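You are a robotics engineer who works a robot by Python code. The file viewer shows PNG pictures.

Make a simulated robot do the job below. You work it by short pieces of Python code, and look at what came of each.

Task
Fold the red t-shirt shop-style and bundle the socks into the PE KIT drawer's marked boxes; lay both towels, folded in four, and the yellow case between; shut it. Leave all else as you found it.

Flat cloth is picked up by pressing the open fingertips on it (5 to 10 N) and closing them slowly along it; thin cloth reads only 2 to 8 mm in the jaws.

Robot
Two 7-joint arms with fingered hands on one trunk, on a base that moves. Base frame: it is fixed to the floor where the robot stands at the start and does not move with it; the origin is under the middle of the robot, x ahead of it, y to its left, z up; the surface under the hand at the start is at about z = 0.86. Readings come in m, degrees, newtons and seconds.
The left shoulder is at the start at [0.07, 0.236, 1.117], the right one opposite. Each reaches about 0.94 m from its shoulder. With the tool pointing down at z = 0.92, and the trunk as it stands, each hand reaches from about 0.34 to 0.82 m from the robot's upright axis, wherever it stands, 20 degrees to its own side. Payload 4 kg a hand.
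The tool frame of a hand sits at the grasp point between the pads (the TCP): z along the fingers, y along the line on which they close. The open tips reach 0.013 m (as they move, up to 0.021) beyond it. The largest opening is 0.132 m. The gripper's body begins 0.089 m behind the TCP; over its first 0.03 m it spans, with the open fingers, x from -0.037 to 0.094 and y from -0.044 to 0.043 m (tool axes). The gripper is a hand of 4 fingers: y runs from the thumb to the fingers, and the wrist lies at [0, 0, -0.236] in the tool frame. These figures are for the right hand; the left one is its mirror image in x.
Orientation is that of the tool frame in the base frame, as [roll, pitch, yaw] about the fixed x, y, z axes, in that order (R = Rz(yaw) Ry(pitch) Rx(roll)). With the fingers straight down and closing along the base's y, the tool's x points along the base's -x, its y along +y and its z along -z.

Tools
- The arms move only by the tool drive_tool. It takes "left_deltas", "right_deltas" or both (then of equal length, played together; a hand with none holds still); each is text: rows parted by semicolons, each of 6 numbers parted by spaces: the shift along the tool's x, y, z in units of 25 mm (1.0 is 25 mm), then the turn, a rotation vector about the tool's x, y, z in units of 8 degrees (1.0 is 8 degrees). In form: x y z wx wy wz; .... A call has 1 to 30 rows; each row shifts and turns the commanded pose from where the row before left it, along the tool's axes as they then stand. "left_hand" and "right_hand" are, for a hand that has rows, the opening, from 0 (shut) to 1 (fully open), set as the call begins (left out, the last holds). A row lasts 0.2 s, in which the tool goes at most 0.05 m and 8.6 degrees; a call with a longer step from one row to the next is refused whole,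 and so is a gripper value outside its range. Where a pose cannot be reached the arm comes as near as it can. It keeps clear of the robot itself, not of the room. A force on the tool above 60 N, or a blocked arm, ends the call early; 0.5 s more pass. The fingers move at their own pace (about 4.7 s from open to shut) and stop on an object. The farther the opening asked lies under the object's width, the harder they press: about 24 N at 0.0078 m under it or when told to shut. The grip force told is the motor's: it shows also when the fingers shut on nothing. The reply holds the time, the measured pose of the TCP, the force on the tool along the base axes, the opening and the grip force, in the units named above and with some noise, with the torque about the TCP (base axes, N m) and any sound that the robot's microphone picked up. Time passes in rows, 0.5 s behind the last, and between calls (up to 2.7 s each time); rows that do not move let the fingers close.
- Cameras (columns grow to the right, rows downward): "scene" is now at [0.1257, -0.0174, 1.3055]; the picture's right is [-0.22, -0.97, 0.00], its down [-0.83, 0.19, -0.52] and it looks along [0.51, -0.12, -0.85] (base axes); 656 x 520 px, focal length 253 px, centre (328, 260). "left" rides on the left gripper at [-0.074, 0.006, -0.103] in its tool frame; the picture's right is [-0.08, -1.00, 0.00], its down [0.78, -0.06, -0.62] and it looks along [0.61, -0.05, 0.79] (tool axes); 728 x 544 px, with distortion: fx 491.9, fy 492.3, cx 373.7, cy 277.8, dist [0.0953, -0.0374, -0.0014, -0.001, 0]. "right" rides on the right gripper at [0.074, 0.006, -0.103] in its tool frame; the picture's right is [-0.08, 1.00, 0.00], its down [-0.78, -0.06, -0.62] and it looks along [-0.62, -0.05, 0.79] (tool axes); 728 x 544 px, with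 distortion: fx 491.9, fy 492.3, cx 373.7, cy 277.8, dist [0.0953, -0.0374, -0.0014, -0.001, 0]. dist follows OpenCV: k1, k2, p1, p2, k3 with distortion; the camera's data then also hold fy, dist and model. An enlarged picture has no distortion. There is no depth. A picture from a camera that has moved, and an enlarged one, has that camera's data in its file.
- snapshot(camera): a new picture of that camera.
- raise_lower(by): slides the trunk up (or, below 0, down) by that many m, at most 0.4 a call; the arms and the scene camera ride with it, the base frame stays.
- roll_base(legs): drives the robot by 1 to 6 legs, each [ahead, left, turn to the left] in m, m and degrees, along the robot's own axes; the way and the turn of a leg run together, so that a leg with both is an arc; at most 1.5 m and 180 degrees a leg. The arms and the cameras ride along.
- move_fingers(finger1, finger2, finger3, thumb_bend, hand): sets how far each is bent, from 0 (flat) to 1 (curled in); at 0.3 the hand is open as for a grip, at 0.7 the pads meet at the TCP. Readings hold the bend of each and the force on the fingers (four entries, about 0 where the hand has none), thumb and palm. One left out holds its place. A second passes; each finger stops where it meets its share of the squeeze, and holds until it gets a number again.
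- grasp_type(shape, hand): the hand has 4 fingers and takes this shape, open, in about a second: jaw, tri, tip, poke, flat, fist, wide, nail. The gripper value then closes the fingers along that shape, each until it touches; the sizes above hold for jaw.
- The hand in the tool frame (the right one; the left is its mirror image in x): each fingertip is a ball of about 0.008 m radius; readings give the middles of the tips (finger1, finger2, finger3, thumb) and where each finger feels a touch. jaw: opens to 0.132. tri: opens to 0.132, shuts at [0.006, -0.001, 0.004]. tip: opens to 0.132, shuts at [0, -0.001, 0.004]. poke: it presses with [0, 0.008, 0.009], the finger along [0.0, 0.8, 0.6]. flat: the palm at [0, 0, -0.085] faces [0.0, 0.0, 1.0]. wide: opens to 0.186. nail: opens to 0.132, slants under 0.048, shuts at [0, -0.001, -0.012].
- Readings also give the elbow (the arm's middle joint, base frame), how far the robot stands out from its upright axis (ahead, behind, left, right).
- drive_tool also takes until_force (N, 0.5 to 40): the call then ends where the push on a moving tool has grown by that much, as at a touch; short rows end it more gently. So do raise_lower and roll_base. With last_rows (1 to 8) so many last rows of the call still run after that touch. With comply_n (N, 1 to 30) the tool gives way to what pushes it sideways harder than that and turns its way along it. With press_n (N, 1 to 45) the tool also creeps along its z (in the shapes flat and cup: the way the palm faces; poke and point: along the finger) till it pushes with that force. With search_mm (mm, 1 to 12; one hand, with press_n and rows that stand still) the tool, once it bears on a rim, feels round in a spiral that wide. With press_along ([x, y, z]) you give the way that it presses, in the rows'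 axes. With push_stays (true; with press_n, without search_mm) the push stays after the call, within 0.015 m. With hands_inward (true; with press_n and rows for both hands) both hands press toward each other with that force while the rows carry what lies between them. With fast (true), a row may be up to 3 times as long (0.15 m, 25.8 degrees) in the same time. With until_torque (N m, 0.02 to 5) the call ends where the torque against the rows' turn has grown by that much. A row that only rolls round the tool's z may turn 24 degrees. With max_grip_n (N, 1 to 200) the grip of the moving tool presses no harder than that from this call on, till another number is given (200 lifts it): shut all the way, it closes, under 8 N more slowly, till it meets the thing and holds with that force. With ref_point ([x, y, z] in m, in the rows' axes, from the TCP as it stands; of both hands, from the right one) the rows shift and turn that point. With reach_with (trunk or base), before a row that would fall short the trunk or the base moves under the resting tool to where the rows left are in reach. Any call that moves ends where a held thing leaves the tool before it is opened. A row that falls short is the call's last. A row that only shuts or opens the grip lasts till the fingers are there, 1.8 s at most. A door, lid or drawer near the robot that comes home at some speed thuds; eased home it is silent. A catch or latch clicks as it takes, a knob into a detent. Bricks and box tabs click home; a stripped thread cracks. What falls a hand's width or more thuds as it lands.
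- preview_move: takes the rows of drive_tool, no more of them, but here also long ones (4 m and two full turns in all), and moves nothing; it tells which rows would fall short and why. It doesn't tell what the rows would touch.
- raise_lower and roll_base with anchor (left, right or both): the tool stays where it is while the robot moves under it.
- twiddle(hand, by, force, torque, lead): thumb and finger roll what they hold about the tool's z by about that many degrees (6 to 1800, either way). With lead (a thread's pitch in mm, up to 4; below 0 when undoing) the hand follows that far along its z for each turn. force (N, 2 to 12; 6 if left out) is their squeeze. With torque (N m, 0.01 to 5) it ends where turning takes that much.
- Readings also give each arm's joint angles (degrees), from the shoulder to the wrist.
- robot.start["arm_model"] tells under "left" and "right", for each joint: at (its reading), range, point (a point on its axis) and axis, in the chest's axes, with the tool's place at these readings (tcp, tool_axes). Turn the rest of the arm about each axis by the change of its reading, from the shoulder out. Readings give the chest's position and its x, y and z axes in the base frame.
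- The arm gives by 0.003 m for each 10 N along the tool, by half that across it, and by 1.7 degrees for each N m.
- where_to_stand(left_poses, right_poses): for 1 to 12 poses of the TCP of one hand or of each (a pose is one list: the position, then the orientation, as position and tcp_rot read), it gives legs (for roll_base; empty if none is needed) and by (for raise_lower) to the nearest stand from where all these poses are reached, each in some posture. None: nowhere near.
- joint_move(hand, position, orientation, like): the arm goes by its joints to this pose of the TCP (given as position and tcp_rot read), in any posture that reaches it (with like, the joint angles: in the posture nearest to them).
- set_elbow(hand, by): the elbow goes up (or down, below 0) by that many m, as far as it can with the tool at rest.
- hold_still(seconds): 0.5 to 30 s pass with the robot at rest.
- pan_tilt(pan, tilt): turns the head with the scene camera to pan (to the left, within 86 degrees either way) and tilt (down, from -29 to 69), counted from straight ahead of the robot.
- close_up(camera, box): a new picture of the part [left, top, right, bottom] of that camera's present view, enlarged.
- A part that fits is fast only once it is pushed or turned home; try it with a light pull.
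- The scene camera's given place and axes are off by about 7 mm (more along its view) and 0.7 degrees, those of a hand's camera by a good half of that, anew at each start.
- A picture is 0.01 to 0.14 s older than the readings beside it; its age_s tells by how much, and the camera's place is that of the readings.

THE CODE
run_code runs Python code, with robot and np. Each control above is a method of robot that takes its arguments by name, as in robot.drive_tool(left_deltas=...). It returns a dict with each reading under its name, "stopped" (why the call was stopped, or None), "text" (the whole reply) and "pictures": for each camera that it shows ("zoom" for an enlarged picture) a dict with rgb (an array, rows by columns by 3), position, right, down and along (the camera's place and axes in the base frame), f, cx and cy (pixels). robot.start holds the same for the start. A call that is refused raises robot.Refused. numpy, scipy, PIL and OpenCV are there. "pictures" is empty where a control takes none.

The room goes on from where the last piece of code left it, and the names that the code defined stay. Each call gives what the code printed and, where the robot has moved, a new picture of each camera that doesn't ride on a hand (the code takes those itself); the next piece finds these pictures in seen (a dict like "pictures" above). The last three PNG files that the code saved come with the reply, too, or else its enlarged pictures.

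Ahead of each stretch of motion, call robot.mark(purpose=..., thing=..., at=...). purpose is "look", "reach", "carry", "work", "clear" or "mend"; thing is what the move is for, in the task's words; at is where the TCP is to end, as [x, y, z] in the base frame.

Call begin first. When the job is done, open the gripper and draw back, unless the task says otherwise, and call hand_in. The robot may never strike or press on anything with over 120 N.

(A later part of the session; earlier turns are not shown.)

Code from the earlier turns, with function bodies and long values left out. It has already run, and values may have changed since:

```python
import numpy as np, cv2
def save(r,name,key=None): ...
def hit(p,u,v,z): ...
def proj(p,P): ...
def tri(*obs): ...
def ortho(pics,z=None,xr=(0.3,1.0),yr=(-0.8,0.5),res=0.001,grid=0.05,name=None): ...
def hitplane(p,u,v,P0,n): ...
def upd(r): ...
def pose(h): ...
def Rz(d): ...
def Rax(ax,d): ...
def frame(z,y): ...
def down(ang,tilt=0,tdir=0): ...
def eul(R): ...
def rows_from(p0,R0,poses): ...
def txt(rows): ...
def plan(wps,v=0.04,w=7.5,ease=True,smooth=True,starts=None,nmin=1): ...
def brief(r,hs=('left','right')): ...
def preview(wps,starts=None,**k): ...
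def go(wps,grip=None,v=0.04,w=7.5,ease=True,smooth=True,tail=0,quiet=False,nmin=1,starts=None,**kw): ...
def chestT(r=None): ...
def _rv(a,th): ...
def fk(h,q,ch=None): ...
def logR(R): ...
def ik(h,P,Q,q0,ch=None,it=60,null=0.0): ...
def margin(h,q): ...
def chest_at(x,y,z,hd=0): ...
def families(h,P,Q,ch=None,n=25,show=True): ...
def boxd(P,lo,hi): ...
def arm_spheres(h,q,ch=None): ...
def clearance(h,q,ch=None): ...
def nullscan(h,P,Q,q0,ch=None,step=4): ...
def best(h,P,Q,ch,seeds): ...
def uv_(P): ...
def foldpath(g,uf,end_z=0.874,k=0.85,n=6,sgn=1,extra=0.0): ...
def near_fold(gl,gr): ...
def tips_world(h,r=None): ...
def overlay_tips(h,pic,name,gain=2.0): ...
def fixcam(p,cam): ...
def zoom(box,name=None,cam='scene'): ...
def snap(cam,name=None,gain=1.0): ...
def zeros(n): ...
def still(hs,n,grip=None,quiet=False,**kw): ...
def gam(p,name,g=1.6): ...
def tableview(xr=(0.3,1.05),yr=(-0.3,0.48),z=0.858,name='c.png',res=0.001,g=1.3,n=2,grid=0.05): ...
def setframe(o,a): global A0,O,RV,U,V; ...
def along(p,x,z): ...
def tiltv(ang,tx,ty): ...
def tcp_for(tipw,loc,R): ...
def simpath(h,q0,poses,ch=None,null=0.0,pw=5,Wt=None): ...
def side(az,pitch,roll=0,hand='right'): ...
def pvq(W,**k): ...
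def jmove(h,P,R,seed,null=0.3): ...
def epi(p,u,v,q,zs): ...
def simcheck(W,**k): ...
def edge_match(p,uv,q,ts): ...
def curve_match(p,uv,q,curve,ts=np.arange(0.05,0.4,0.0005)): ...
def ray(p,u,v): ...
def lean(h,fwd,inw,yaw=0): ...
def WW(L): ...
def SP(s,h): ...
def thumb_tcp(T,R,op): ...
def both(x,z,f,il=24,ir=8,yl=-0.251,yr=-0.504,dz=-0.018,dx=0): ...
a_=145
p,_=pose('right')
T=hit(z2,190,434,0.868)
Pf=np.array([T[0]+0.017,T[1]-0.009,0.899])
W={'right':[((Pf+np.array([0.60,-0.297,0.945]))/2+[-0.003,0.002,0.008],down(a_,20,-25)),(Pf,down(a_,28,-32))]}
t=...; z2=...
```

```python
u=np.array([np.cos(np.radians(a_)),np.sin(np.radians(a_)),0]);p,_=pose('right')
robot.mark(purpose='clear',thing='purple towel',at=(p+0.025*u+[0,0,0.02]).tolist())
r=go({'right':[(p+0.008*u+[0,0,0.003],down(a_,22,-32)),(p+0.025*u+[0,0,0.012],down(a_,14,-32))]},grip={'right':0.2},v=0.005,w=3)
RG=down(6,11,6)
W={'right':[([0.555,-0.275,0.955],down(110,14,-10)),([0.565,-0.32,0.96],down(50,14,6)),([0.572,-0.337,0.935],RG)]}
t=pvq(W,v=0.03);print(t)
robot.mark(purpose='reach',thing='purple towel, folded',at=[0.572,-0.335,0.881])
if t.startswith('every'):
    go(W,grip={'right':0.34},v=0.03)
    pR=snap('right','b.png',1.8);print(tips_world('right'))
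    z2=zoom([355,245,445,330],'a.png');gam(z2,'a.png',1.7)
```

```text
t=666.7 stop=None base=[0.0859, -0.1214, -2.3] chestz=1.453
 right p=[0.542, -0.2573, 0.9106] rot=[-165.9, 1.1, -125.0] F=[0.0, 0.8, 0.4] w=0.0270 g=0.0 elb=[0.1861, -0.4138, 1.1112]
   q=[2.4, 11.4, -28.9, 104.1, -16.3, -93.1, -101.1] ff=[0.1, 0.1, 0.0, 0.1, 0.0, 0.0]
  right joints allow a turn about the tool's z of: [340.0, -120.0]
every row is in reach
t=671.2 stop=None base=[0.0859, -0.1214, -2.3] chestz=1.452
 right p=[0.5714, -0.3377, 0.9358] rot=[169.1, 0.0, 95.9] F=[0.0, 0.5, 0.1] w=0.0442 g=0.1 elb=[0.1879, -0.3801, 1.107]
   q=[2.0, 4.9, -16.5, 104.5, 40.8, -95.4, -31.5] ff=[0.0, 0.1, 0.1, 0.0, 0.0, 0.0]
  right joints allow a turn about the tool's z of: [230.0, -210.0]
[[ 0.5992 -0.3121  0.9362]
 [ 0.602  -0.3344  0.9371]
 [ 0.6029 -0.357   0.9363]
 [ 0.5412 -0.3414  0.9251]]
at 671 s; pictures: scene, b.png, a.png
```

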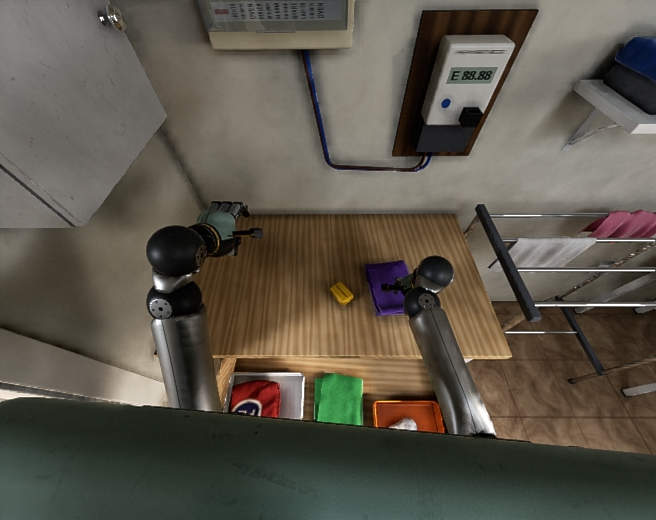

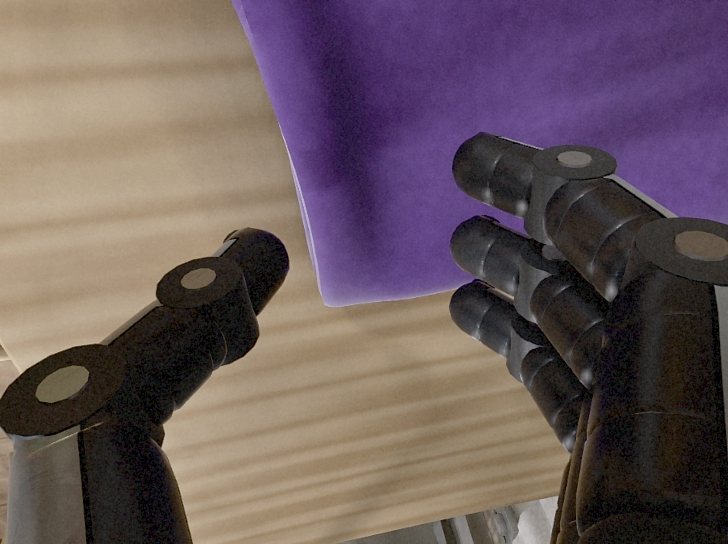

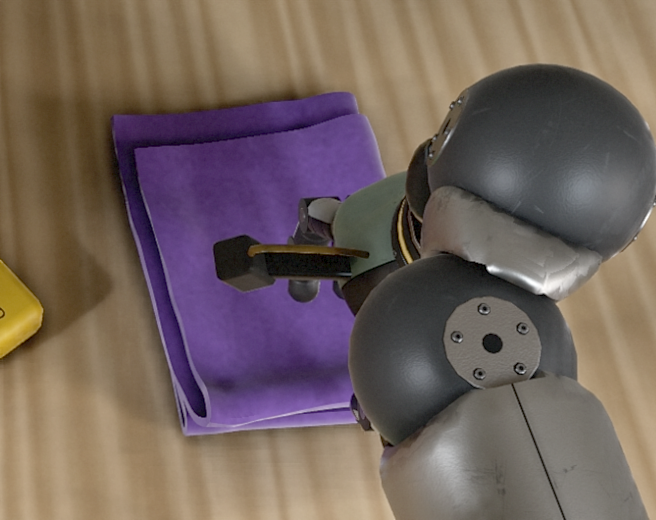

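```python
E=[hit(pR,*uv,0.865) for uv in ((282,135),(300,210),(317,280))];print(np.round(E,4),np.round(hit(z2,186,433,0.865),4),np.round(hit(z2,340,423,0.865),4),np.round(hit(pR,327,305,0.875),4),np.round(hit(pR,235,5,0.882),4))
az=6;u=np.array([np.cos(np.radians(az)),np.sin(np.radians(az)),0]);ym=-0.334
xe=np.interp(-ym,[-e[1] for e in E],[e[0] for e in E]);op=0.34
PG=thumb_tcp(np.array([xe,ym,0.869])-0.014*u,RG,op);print(xe,PG)
W={'right':[(PG+[0,0,0.006],RG)]}
t=pvq(W,v=0.02);print(t)
if t.startswith('every'):
    go(W,v=0.02,quiet=True)
    still(['right'],5,press_n=7)
    print(tips_world('right'));pR=snap('right','a.png',1.8)
```

```text
[[ 0.553  -0.3302  0.865 ]
 [ 0.5571 -0.3601  0.865 ]
 [ 0.5621 -0.3951  0.865 ]] [ 0.5473 -0.2611  0.865 ] [ 0.557  -0.3439  0.865 ] [ 0.5651 -0.4014  0.875 ] [ 0.544  -0.2886  0.882 ]
0.5535238049259541 [ 0.5701 -0.3323  0.8811]
every row is in reach
t=674.0 stop=None base=[0.0859, -0.1214, -2.3] chestz=1.452
 right p=[0.572, -0.3316, 0.8808] rot=[168.9, 0.0, 96.0] F=[-1.5, 0.2, 4.3] w=0.0445 g=0.1 elb=[0.1779, -0.336, 1.106]
   q=[-0.1, -2.9, -10.1, 96.5, 37.4, -84.6, -35.9] ff=[0.0, 0.1, 0.0, 0.0, 0.1, 0.0]
  left_mean force: [-0.45, 3.49, -0.7] | right_mean force: [-0.6, 0.55, 2.59] | right joints allow a turn about the tool's z of: [60.0, -290.0]
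[[ 0.5997 -0.306   0.8813]
 [ 0.6026 -0.3283  0.8823]
 [ 0.6035 -0.3508  0.8814]
 [ 0.5419 -0.3354  0.8699]]
at 674 s; pictures: scene, a.png
```

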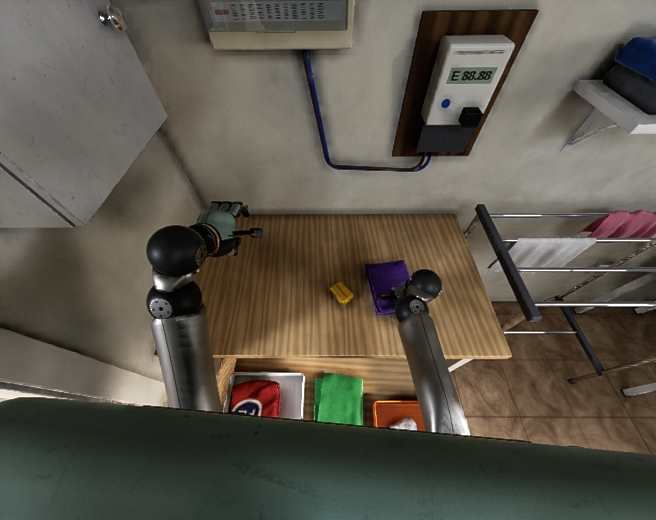

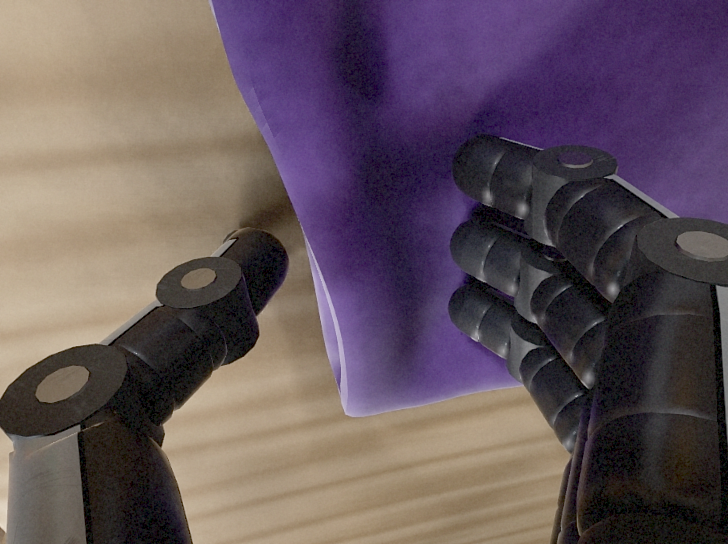

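```python
still(['right'],8,grip=0,press_n=7)
pR=snap('right','b.png',1.8);t=tips_world('right');print(t,np.linalg.norm(t[1]-t[3]))
```

```text
t=677.9 stop=None base=[0.0859, -0.1214, -2.3] chestz=1.452
 right p=[0.5738, -0.3314, 0.8823] rot=[168.7, 0.1, 96.0] F=[1.3, 0.2, 7.7] w=0.0057 g=24.4 elb=[0.1792, -0.336, 1.1061]
   q=[0.0, -2.9, -10.2, 96.6, 37.4, -84.6, -35.9] ff=[0.1, 0.1, 0.0, 0.0, 0.0, 0.0]
  left_mean force: [-0.45, 3.47, -0.74] | right_mean force: [1.83, 0.59, 7.39] | right joints allow a turn about the tool's z of: [60.0, -290.0]
[[ 0.5828 -0.3073  0.8806]
 [ 0.5904 -0.3295  0.8814]
 [ 0.5856 -0.3531  0.8802]
 [ 0.5673 -0.3321  0.8791]] 0.02331458770812807
at 678 s; pictures: scene, b.png
```

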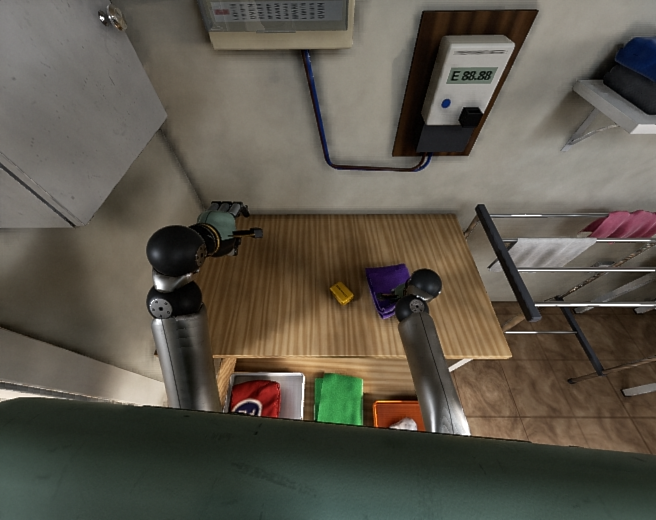

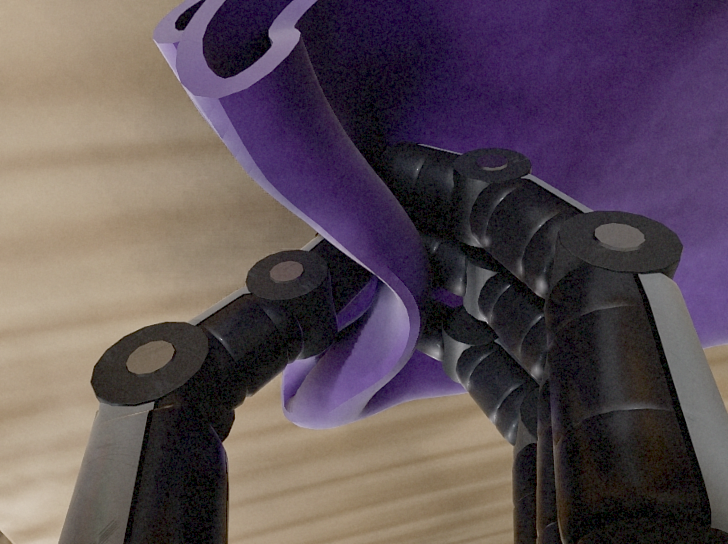

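```python
r=upd(robot.move_fingers(finger1=0.65,finger3=0.65,finger2=0.8,thumb_bend=0.8,hand='right'))
W={'right':[([0.595,-0.328,0.945],down(az,18,az)),([0.655,-0.315,1.03],down(4,26,4)),([0.665,-0.29,1.11],down(2,32,2))]}
t=pvq(W,v=0.025);print(t)
robot.mark(purpose='carry',thing='purple towel, folded',at=[0.39,-0.14,1.0])
if t.startswith('every'):
    go(W,v=0.025)
    z3=zoom([335,195,465,315],'a.png');gam(z3,'a.png',1.7);pR=snap('right','b.png',1.8)
```

```text
every row is in reach
t=681.8 stop=None base=[0.0859, -0.1214, -2.3] chestz=1.452
 right p=[0.6655, -0.2898, 1.1065] rot=[148.3, -0.2, 92.2] F=[0.3, 1.0, -0.4] w=0.0174 g=0.1 elb=[0.2729, -0.4231, 1.134]
   q=[17.6, 12.6, -30.8, 115.5, 44.0, -97.6, -14.4] ff=[0.0, 0.0, 0.0, 0.0, 0.1, 0.0]
  right joints allow a turn about the tool's z of: [200.0, -210.0]
at 682 s; pictures: scene, a.png, b.png
```

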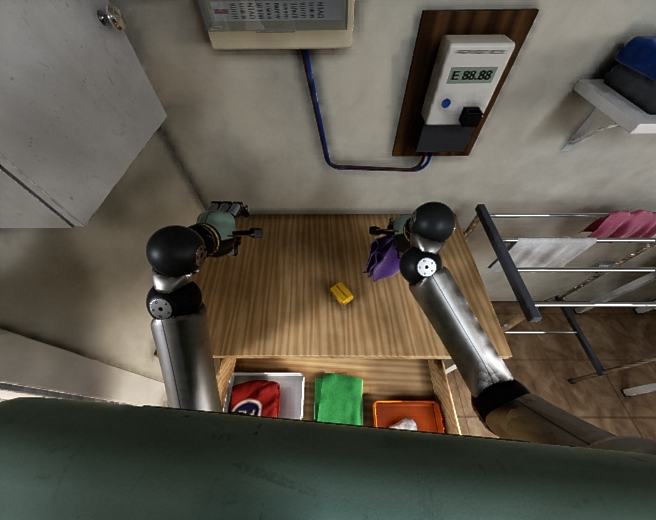

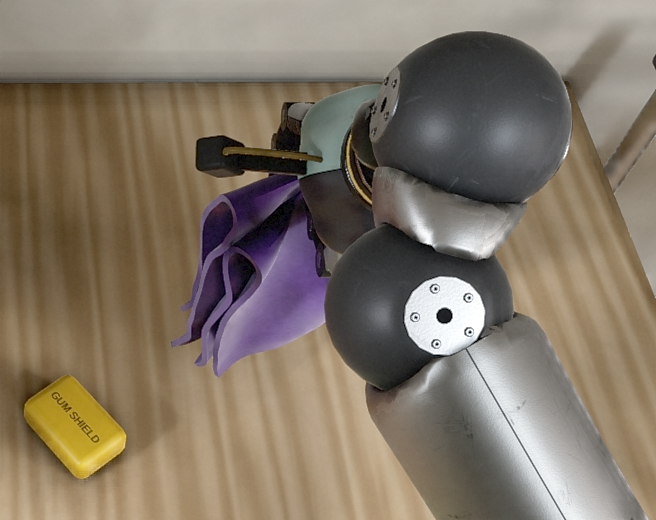

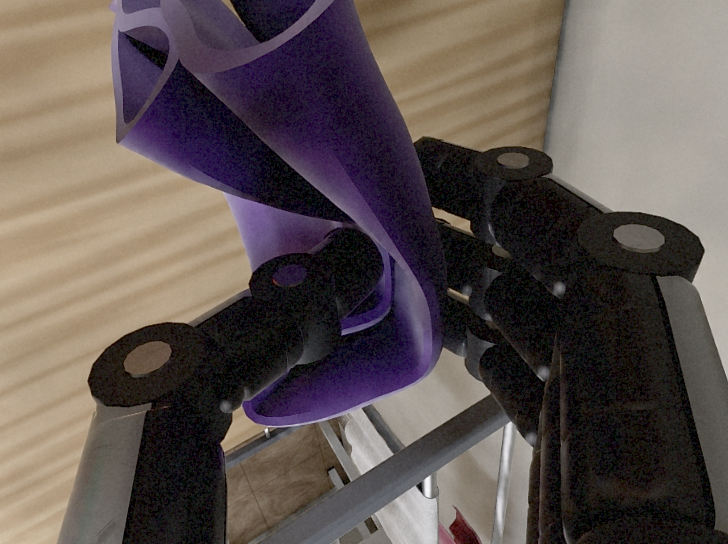

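```python
r=upd(robot.roll_base(legs=[[-0.275,0.062,0]]));brief(r,['right','left'])
tv=tableview((0.0,0.5),(-0.45,0.15),z=0.715,name='a.png',res=0.001)
z3=zoom([320,200,460,400],'c.png');gam(z3,'c.png',1.5)
```

```text
t=685.9 stop=None base=[-0.1882, -0.043, -1.8] chestz=1.452
 right p=[0.3916, -0.2146, 1.1064] rot=[148.4, 0.0, 92.3] F=[0.5, 0.4, -0.6] w=0.0174 g=0.0 elb=[0.001, -0.3488, 1.1338]
   q=[17.8, 12.7, -30.9, 115.2, 43.9, -97.8, -14.3] ff=[0.0, 0.0, 0.0, 0.0, 0.0, 0.1]
 left p=[0.3477, 0.1846, 1.2004] rot=[128.1, -0.2, 90.3] F=[-0.5, 3.3, -0.6] w=0.0356 g=0.1 elb=[-0.102, 0.155, 1.1049]
   q=[-3.6, -5.9, 7.9, 142.0, -16.9, -85.7, 8.8] ff=[0.0, 0.0, 0.0, 0.0, 0.0, 0.1]
at 687 s; pictures: scene, a.png, c.png
```

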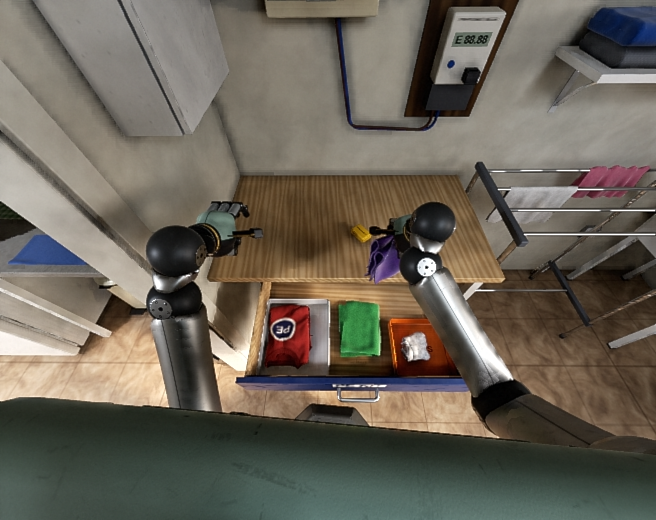

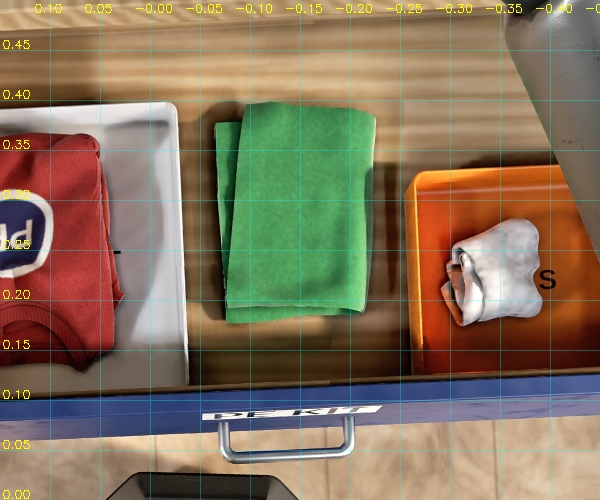

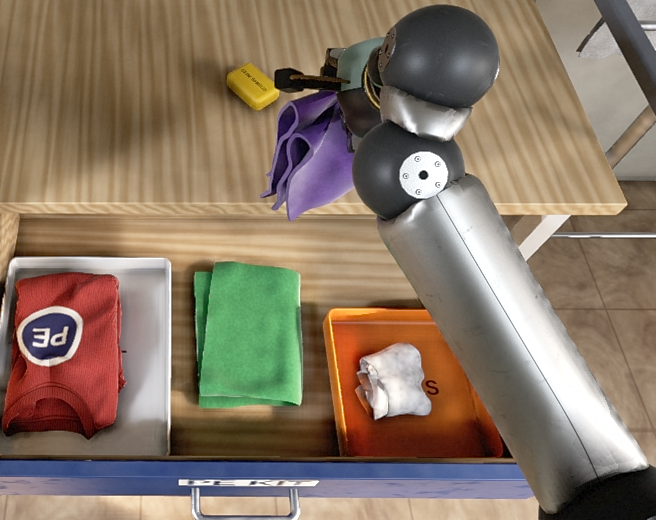

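```python
a=2.7
W={'right':[([0.385,-0.15,1.02],down(a,36,a)),([0.385,-0.142,0.915],down(a,38,a)),([0.325,-0.144,0.89],down(a,36,a)),([0.285,-0.146,0.86],down(a,32,a))]}
t=pvq(W,v=0.022);print(t)
robot.mark(purpose='carry',thing='purple towel, folded',at=[0.21,-0.148,0.745])
if t.startswith('every'):
    go(W,v=0.022)
    pR=snap('right','b.png',1.6);z3=zoom([315,265,425,375],'c.png');gam(z3,'c.png',1.5)
```

```text
every row is in reach
t=693.0 stop=None base=[-0.1881, -0.043, -1.8] chestz=1.452
 right p=[0.286, -0.146, 0.8597] rot=[147.9, 0.0, 92.9] F=[0.3, 0.8, 0.0] w=0.0174 g=0.0 elb=[-0.1721, -0.2669, 1.107]
   q=[-12.2, -0.2, -27.0, 98.9, 28.0, -53.7, -7.7] ff=[0.0, 0.0, 0.0, 0.0, 0.0, 0.1]
  right joints allow a turn about the tool's z of: [20.0, -340.0]
at 693 s; pictures: scene, b.png, c.png
```

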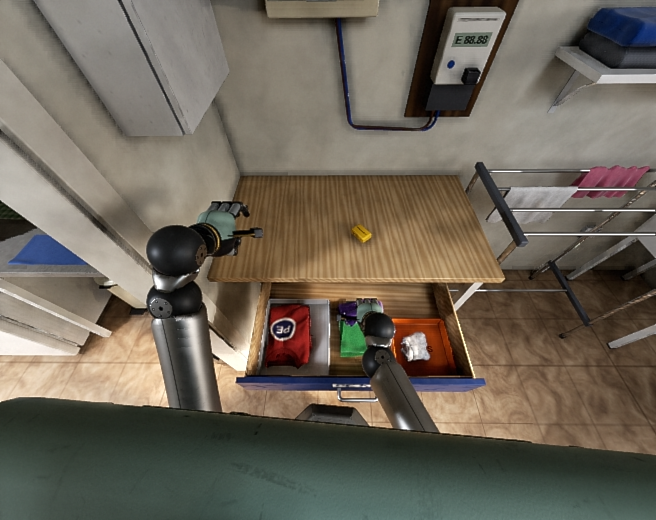

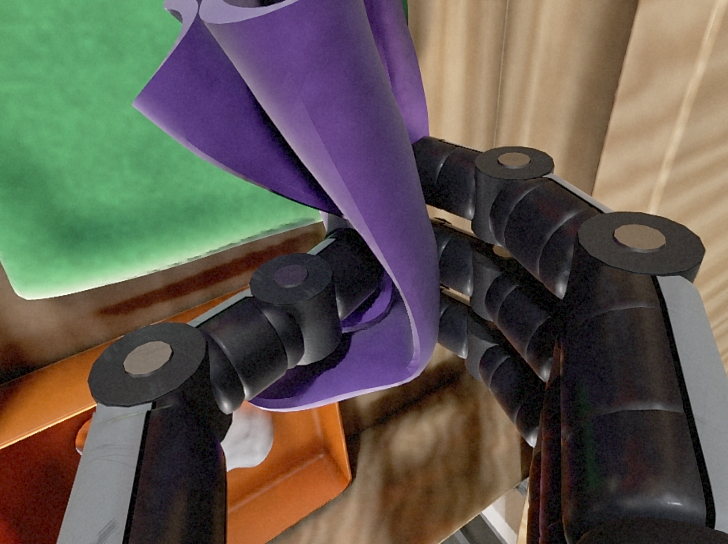

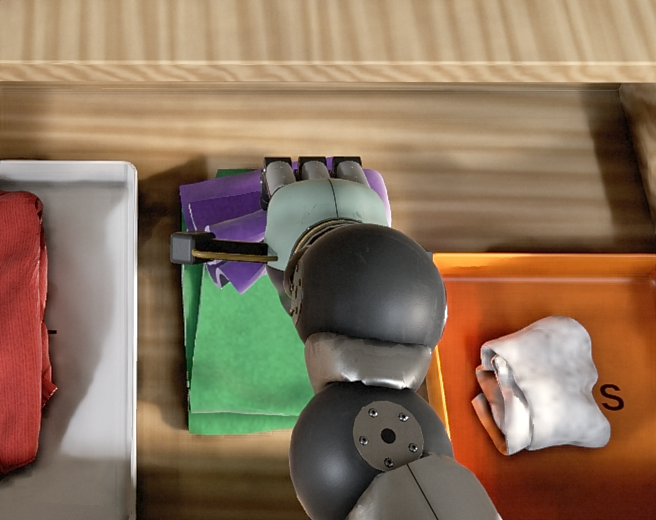

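```python
W={'right':[([0.25,-0.147,0.815],down(a,26,a)),([0.226,-0.148,0.772],down(a,20,a))]}
t=pvq(W,v=0.018);print(t)
if t.startswith('every'):
    go(W,v=0.018)
    pR=snap('right','b.png',1.6);z3=zoom([325,290,395,370],'c.png');gam(z3,'c.png',1.5)
```

```text
every row is in reach
t=695.3 stop=None base=[-0.1881, -0.043, -1.8] chestz=1.452
 right p=[0.2253, -0.1476, 0.772] rot=[160.2, -0.1, 92.6] F=[0.1, 0.8, 0.5] w=0.0177 g=0.0 elb=[-0.1771, -0.2539, 1.1089]
   q=[-13.2, -2.6, -23.5, 88.1, 23.3, -55.2, -5.1] ff=[0.0, 0.1, 0.0, 0.1, 0.1, 0.0]
  right joints allow a turn about the tool's z of: [10.0, -330.0]
at 696 s; pictures: scene, b.png, c.png
```

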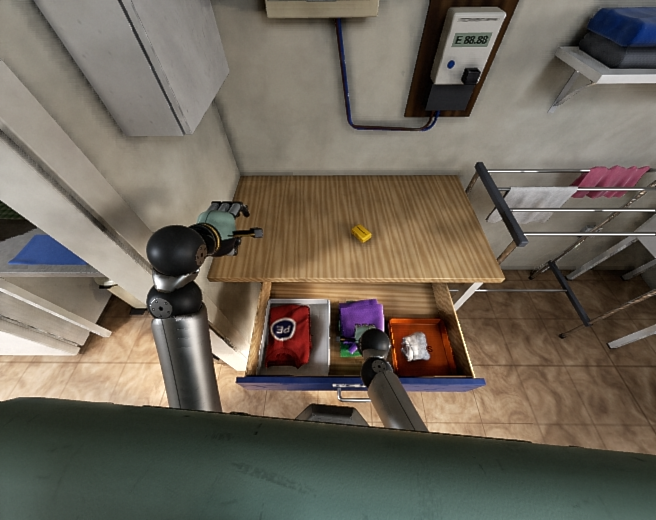

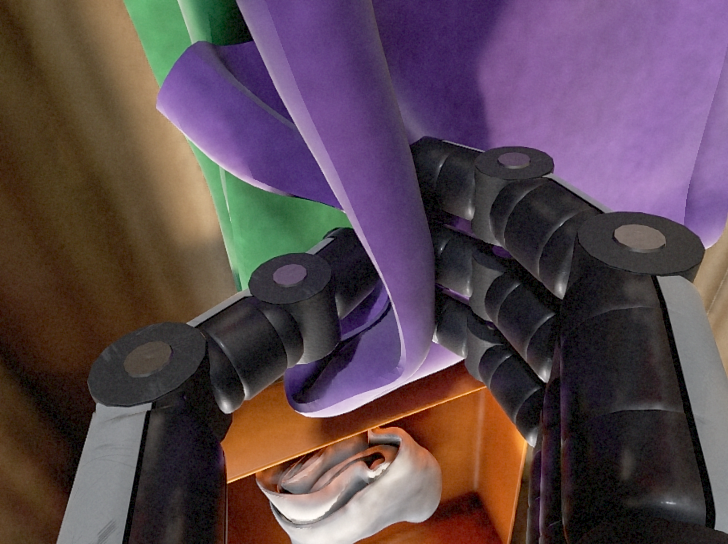

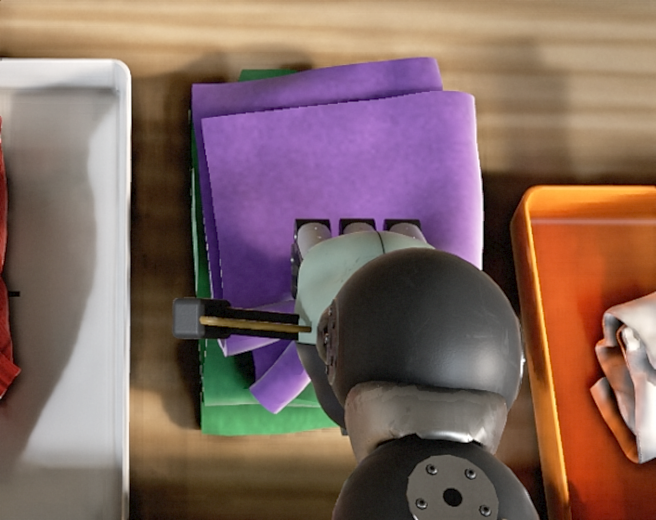

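```python
W={'right':[([0.222,-0.143,0.771],down(-22,14,0))]}
t=pvq(W,v=0.018,w=5);print(t)
if t.startswith('every'):
    go(W,v=0.018,w=5,tail=1)
    pR=snap('right','b.png',1.6);z3=zoom([325,290,395,370],'c.png');gam(z3,'c.png',1.5)
```

```text
every row is in reach
t=697.3 stop=None base=[-0.1881, -0.043, -1.8] chestz=1.452
 right p=[0.222, -0.1433, 0.7712] rot=[166.7, -5.0, 68.7] F=[0.3, 0.9, -0.1] w=0.0177 g=0.1 elb=[-0.1609, -0.2241, 1.111]
   q=[-10.9, -7.8, -21.4, 85.3, 32.0, -59.9, 8.1] ff=[0.1, 0.0, 0.1, 0.0, 0.0, 0.1]
  right joints allow a turn about the tool's z of: [0.0, -360.0]
at 697 s; pictures: scene, b.png, c.png
```

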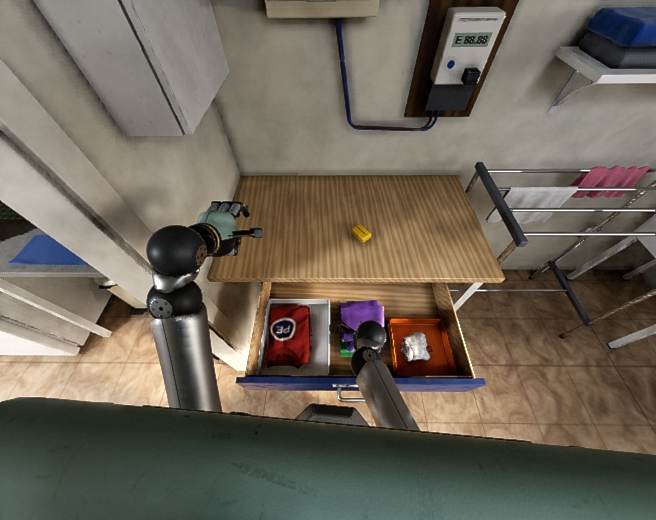

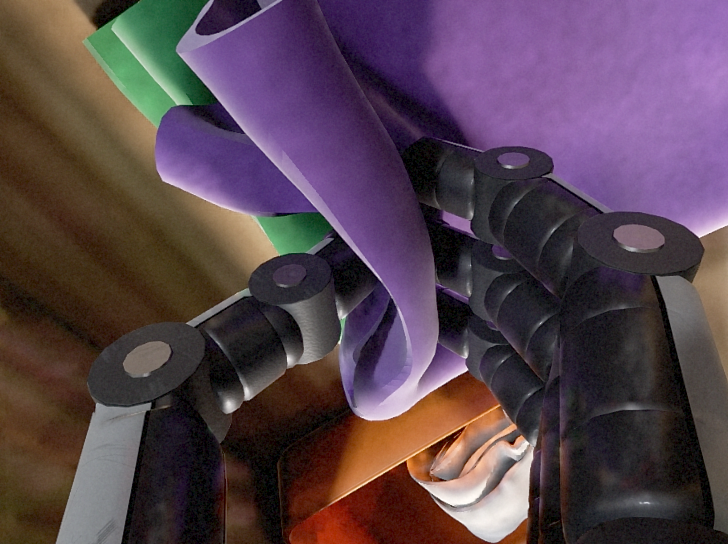

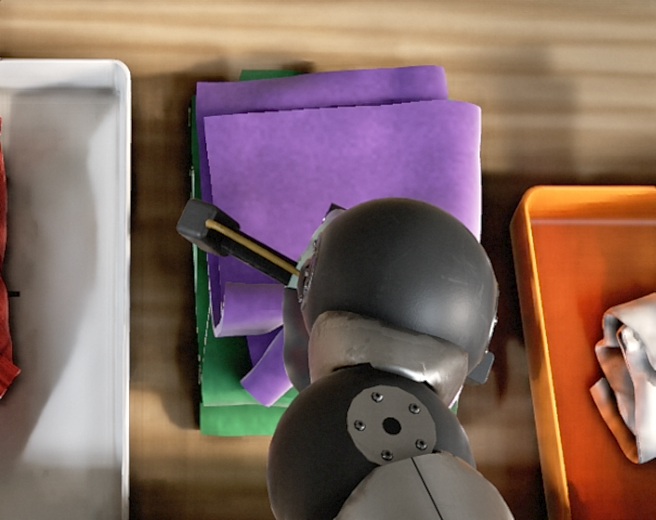

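```python
W={'right':[([0.212,-0.147,0.757],down(-10,18,0)),([0.206,-0.149,0.748],down(0,22,0))]}
t=pvq(W,v=0.01,w=4);print(t)
if t.startswith('every'):
    go(W,v=0.01,w=4,until_force=3)
    robot.mark(purpose='clear',thing='purple towel, folded',at=[0.2,-0.2,0.86])
    still(['right'],1,grip=0.28,quiet=True)
    W={'right':[([0.192,-0.148,0.756],down(a,15,a)),([0.168,-0.147,0.758],down(a,8,a)),([0.172,-0.15,0.80],down(a,8,a)),([0.24,-0.19,0.88],down(a,14,a))]}
    t=pvq(W,v=0.02);print(t)
    if t.startswith('every'):go(W,v=0.02)
    pR=snap('right','b.png',1.6);z3=zoom([325,290,395,370],'c.png');gam(z3,'c.png',1.5)
```

```text
every row is in reach
t=699.3 stop=None base=[-0.1881, -0.043, -1.8] chestz=1.452
 right p=[0.2058, -0.1482, 0.748] rot=[158.3, -0.4, 89.6] F=[0.8, 0.5, 0.9] w=0.0179 g=0.1 elb=[-0.1879, -0.2629, 1.1099]
   q=[-15.0, -0.8, -25.7, 85.2, 22.8, -48.8, 1.6] ff=[0.1, 0.0, 0.1, 0.0, 0.0, 0.0]
  right joints allow a turn about the tool's z of: [20.0, -340.0]
every row is in reach
t=703.4 stop=None base=[-0.1881, -0.043, -1.8] chestz=1.452
 right p=[0.2403, -0.1904, 0.8802] rot=[166.1, 0.1, 92.9] F=[-0.5, 0.7, 0.5] w=0.0380 g=0.0 elb=[-0.1523, -0.3061, 1.106]
   q=[-8.8, 6.0, -26.1, 106.3, 28.3, -81.9, -6.5] ff=[0.1, 0.0, 0.0, 0.0, 0.0, 0.0]
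  right joints allow a turn about the tool's z of: [90.0, -340.0]
at 703 s; pictures: scene, b.png, c.png
```

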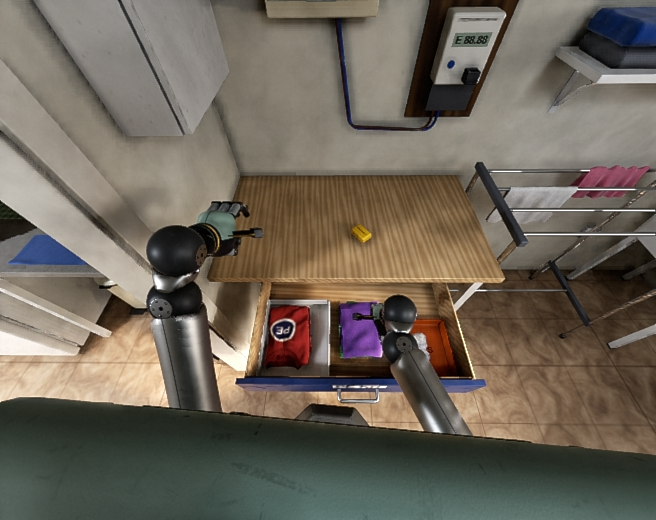

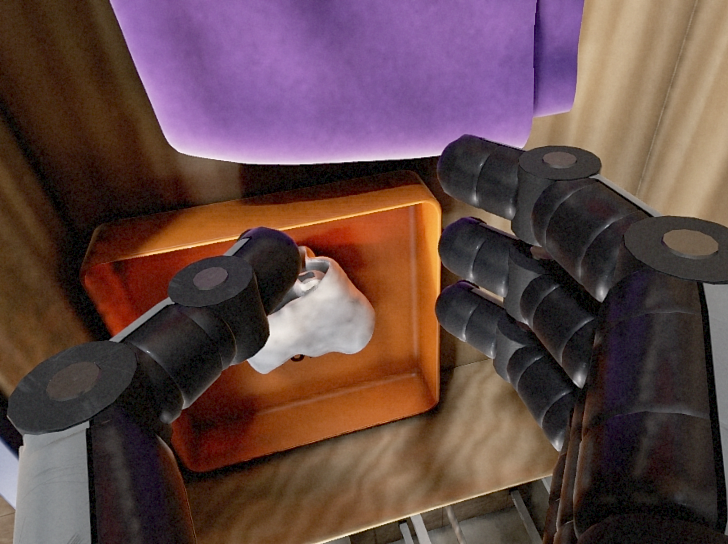

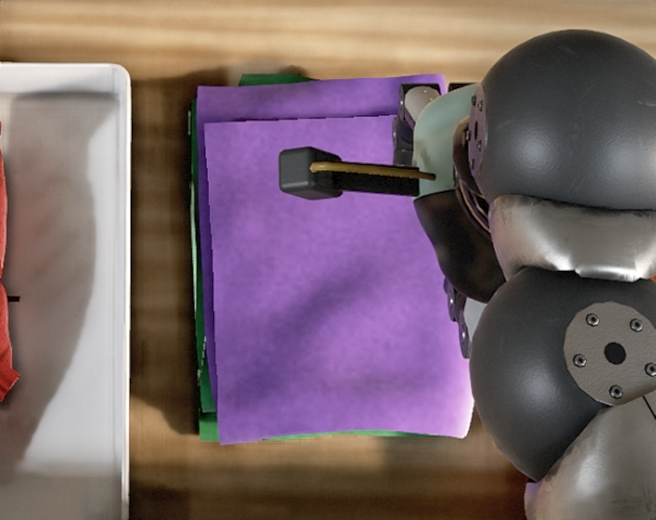

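```python
for y,tw in ((-0.055,-30),(-0.06,-22),(-0.07,-15)):
    W={'right':[([0.25,-0.13,0.86],tiltv(a,10,-8)),([0.255,y,0.80],tiltv(a,8,tw))]}
    t=pvq(W,v=0.025);print(y,tw,t[:120])
    if t.startswith('every'):break
simcheck(W,v=0.025)
```

```text
-0.055 -30 every row is in reach
right end q [ 24. -13. -71.  44.  34. -89.  28.] elbow [ 0.02 -0.18  1.16] min margin 10 clear 0.285 frame
every row is in reach
at 703 s; pictures: scene
```

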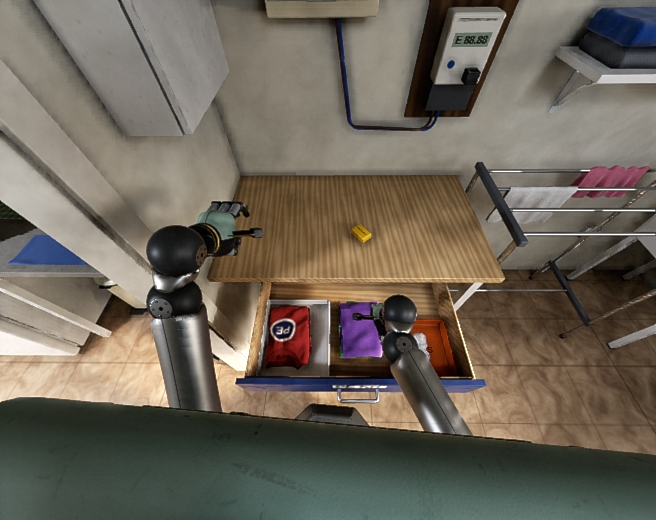

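```python
W={'right':[([0.25,-0.13,0.86],tiltv(a,10,-10)),([0.26,-0.06,0.81],tiltv(a,6,-28))]}
t=pvq(W,v=0.025);print(t)
robot.mark(purpose='look',thing='folded towels in the drawer',at=[0.26,-0.06,0.81])
if t.startswith('every'):
    go(W,grip={'right':0.6},v=0.025,tail=1)
    pR=snap('right','b.png',1.6)
```

```text
every row is in reach
t=706.1 stop=None base=[-0.1881, -0.043, -1.8] chestz=1.452
 right p=[0.2609, -0.0602, 0.8099] rot=[174.8, 28.4, 91.2] F=[-0.3, 1.0, 0.2] w=0.0770 g=0.1 elb=[0.03, -0.2129, 1.1488]
   q=[24.9, -8.0, -67.1, 53.7, 13.6, -93.3, 43.6] ff=[0.1, 0.0, 0.0, 0.1, 0.0, 0.1]
  right joints allow a turn about the tool's z of: [0.0, -150.0]
at 706 s; pictures: scene, b.png
```

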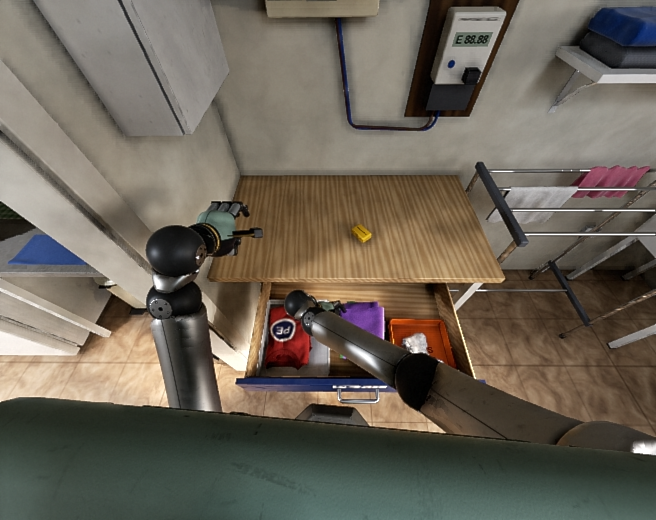

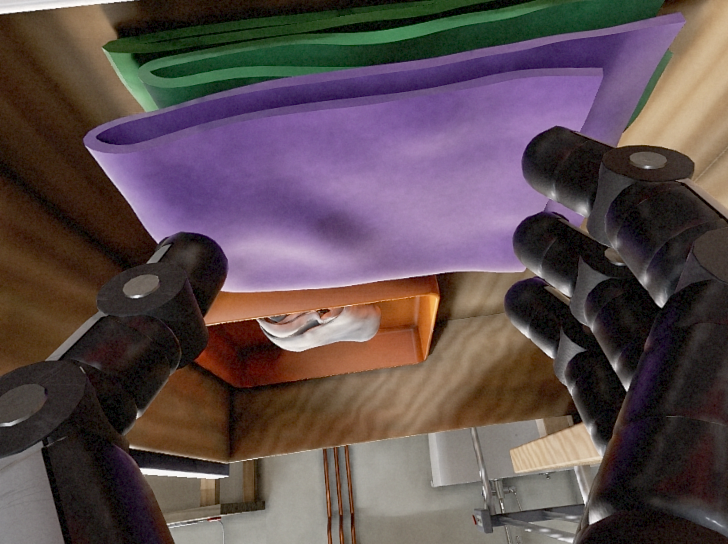

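```python
print('upper near-left',tri((pR,87,142),(z3,221,441)))
print('2nd far-left',tri((pR,683,18),(z3,198,86)))
print('top far-left',tri((pR,603,70),(z3,205,124)))
print('green lower near-left',tri((pR,105,47),(z3,200,440)))
print('green upper near-left',tri((pR,141,72),(z3,203,414)))
print('green top far-left',tri((pR,671,52),(z3,241,75)))
z1=zoom([60,0,400,200],'a.png','right');gam(z1,'a.png',2.2)
z4=zoom([380,0,728,200],'b.png','right');gam(z4,'b.png',2.2)
```

```text
upper near-left (array([ 0.1688, -0.0867,  0.7387]), [0.0014, 0.0014])
2nd far-left (array([ 0.3769, -0.069 ,  0.7276]), [0.0006, 0.0006])
top far-left (array([ 0.3467, -0.0731,  0.7419]), [0.0002, 0.0002])
green lower near-left (array([ 0.177 , -0.0768,  0.706 ]), [0.0016, 0.0016])
green upper near-left (array([ 0.1886, -0.078 ,  0.7169]), [0.0022, 0.0022])
green top far-left (array([ 0.3918, -0.0956,  0.7152]), [0.0003, 0.0003])
at 706 s; pictures: a.png, b.png
```

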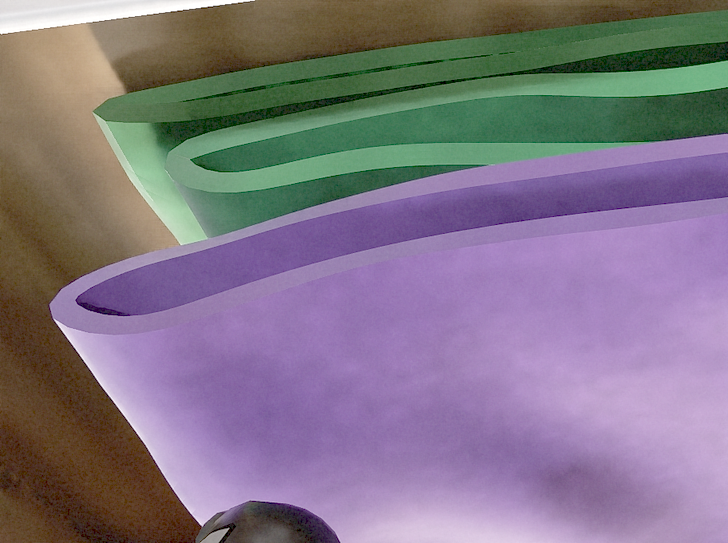

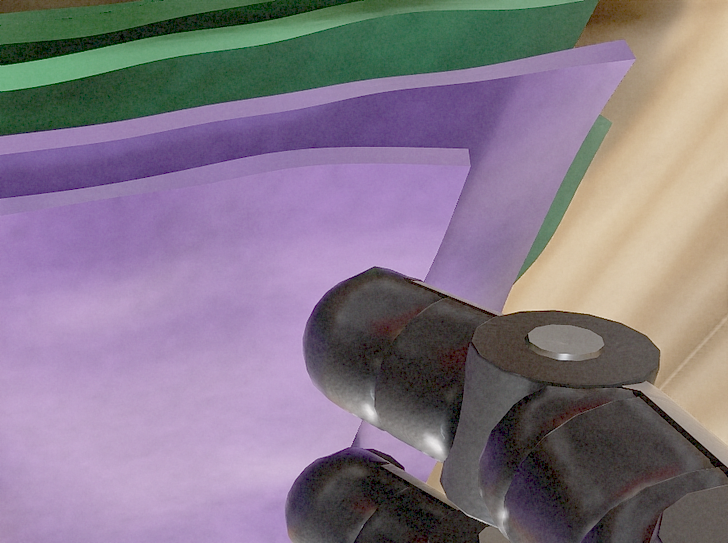

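```python
RSm=down(92.7,0,0)
W={'right':[([0.28,-0.11,0.83],down(45,8,-30)),([0.325,-0.175,0.79],RSm),([0.325,-0.178,0.762],RSm)]}
simcheck(W,v=0.025)
print(pvq({'right':W['right']+[([0.323,-0.135,0.742],RSm),([0.22,-0.18,0.78],RSm),([0.22,-0.14,0.742],RSm)]},v=0.025))
```

```text
right end q [ 24.   5. -28.  51. -40. -66. -33.] elbow [ 0.04 -0.3   1.15] min margin 17 clear 0.306 frame
every row is in reach
every row is in reach
at 706 s; pictures: scene
```

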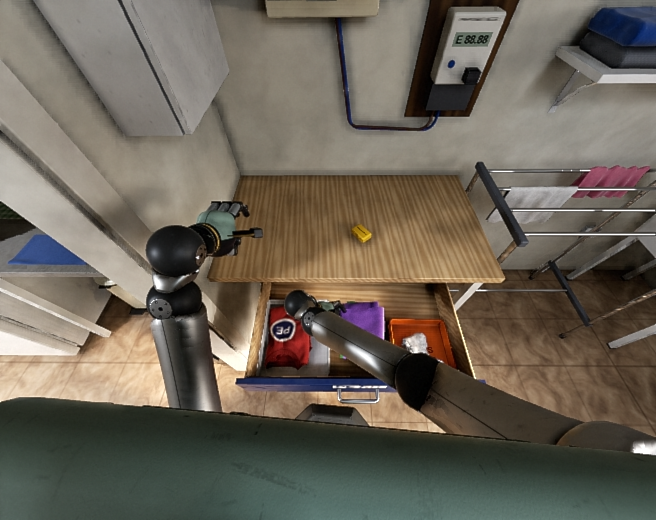

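```python
robot.mark(purpose='work',thing='folded towels: smooth them flat',at=[0.323,-0.135,0.742])
go(W,grip={'right':0.08},v=0.022,quiet=True)
p,_=pose('right')
go({'right':[(p+[0,0,-0.03],RSm)]},v=0.005,until_force=2)
print(tips_world('right'))
def spread(n=15,op=0.73,pn=2.5):
    rows=[np.array([0,0.0028/0.025,0,0,0,0])]*n
    r=upd(robot.drive_tool(right_deltas=txt(rows),right_hand=op,press_n=pn));brief(r,['right']);print(tips_world('right'))
spread()
pR=snap('right','b.png',1.6);z3=zoom([325,290,395,370],'c.png');gam(z3,'c.png',1.5)
```

```text
t=711.4 stop=stopped in row 6 (right hand): the force on the tool changed by as much as was asked; the commanded pose now lies on the row's line, as far along as the tool got base=[-0.1881, -0.043, -1.8] chestz=1.452
 right p=[0.3254, -0.1775, 0.7491] rot=[-179.9, 0.1, -177.4] F=[-0.1, 0.4, 2.0] w=0.0107 g=0.0 elb=[0.04, -0.3031, 1.146]
   q=[24.2, 4.6, -28.7, 49.3, -36.4, -64.3, -36.0] ff=[0.0, 0.0, 0.0, 0.0, 0.1, 0.0]
  right joints allow a turn about the tool's z of: [120.0, -230.0] | stopped in row 6 (right hand): the force on the tool changed by as much as was asked; the commanded pose now lies on the row's line, as far along as the tool got
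[[ 0.302  -0.1657  0.7442]
 [ 0.3247 -0.1651  0.744 ]
 [ 0.3478 -0.1632  0.7439]
 [ 0.3254 -0.193   0.7447]]
t=715.0 stop=None base=[-0.1881, -0.043, -1.8] chestz=1.452
 right p=[0.3235, -0.1358, 0.7474] rot=[179.9, 0.0, -177.2] F=[-0.2, -1.2, 2.5] w=0.0939 g=0.2 elb=[0.0471, -0.2791, 1.1501]
   q=[25.5, 0.9, -31.8, 46.3, -33.1, -64.0, -35.5] ff=[0.0, 0.1, 0.1, 0.0, 0.0, 0.0]
  right joints allow a turn about the tool's z of: [90.0, -230.0]
[[ 0.2979 -0.0833  0.7419]
 [ 0.3212 -0.0798  0.7423]
 [ 0.3434 -0.0808  0.7427]
 [ 0.3266 -0.194   0.7434]]
at 715 s; pictures: scene, b.png, c.png
```

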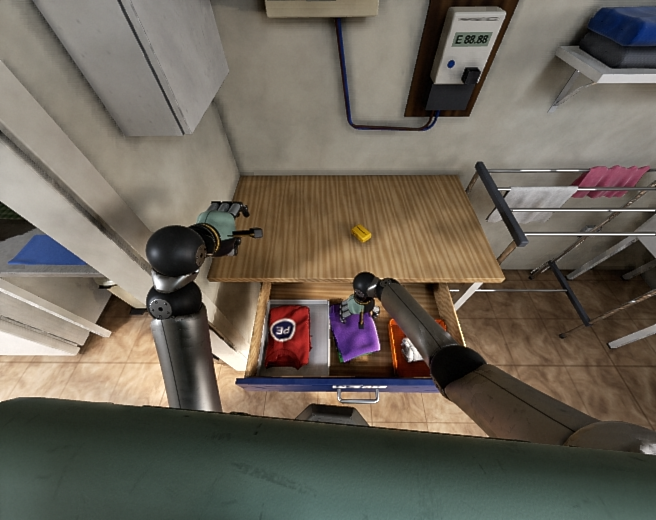

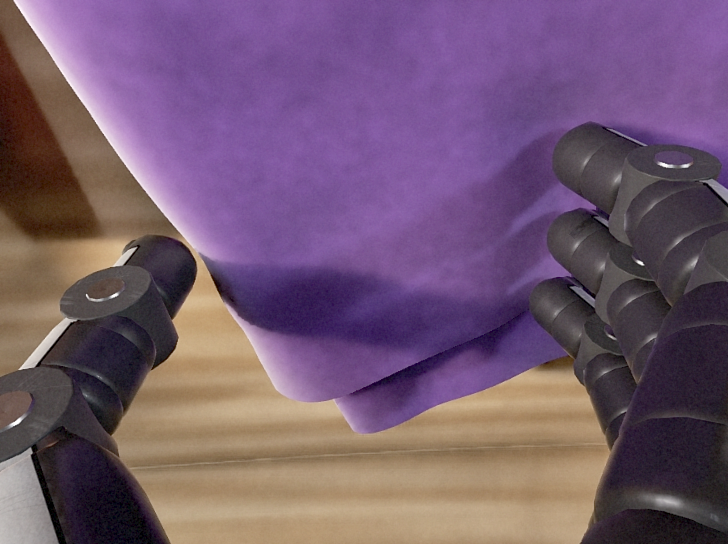

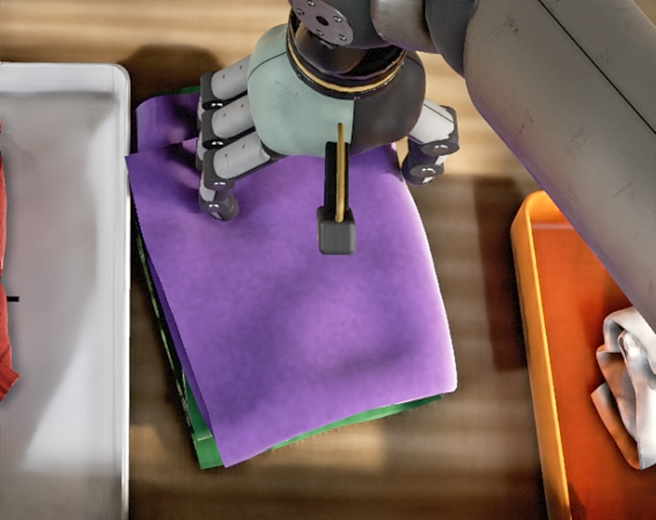

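```python
p,R=pose('right');F0=tips_world('right')[1];off=R.T@(F0-p)
R1=tiltv(92.7,0,-11);R2=tiltv(83,0,-11)
W={'right':[(F0-R1@off,R1)]}
W2={'right':[(F0+[0.010,-0.036,0]-R2@off,R2)]}
t=pvq({'right':W['right']+W2['right']},v=0.008,w=3);print(t)
robot.mark(purpose='mend',thing='folded towels: slide them back between the boxes',at=W2['right'][0][0].tolist())
if t.startswith('every'):
    go(W,v=0.008,w=4)
    print(tips_world('right'))
    go(W2,v=0.006,w=3,press_n=2.5)
    print(tips_world('right'))
    pR=snap('right','b.png',1.6);z3=zoom([325,290,395,370],'c.png');gam(z3,'c.png',1.5)
```

```text
every row is in reach
t=716.2 stop=None base=[-0.1881, -0.0429, -1.8] chestz=1.452
 right p=[0.3232, -0.1331, 0.7583] rot=[-169.4, -0.4, -177.4] F=[0.3, -0.1, 2.3] w=0.0970 g=0.1 elb=[0.059, -0.261, 1.1583]
   q=[28.2, -1.5, -40.7, 44.6, -26.8, -71.8, -32.6] ff=[0.0, 0.0, 0.0, 0.0, 0.0, 0.0]
  right joints allow a turn about the tool's z of: [90.0, -230.0]
[[ 0.2977 -0.079   0.7428]
 [ 0.3207 -0.0776  0.7435]
 [ 0.3442 -0.0773  0.743 ]
 [ 0.3262 -0.191   0.7652]]
t=718.3 stop=None base=[-0.1881, -0.043, -1.8] chestz=1.452
 right p=[0.3242, -0.1695, 0.7603] rot=[-169.0, 1.2, 173.0] F=[-0.8, 2.2, 1.4] w=0.0965 g=0.1 elb=[0.0461, -0.282, 1.1489]
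   q=[25.5, 1.8, -36.9, 49.7, -25.4, -73.9, -28.0] ff=[0.0, 0.0, 0.0, 0.0, 0.0, 0.0]
  right joints allow a turn about the tool's z of: [110.0, -240.0]
[[ 0.3085 -0.1138  0.7426]
 [ 0.3316 -0.1159  0.7444]
 [ 0.3539 -0.1188  0.7455]
 [ 0.3173 -0.2271  0.7676]]
at 718 s; pictures: scene, b.png, c.png
```

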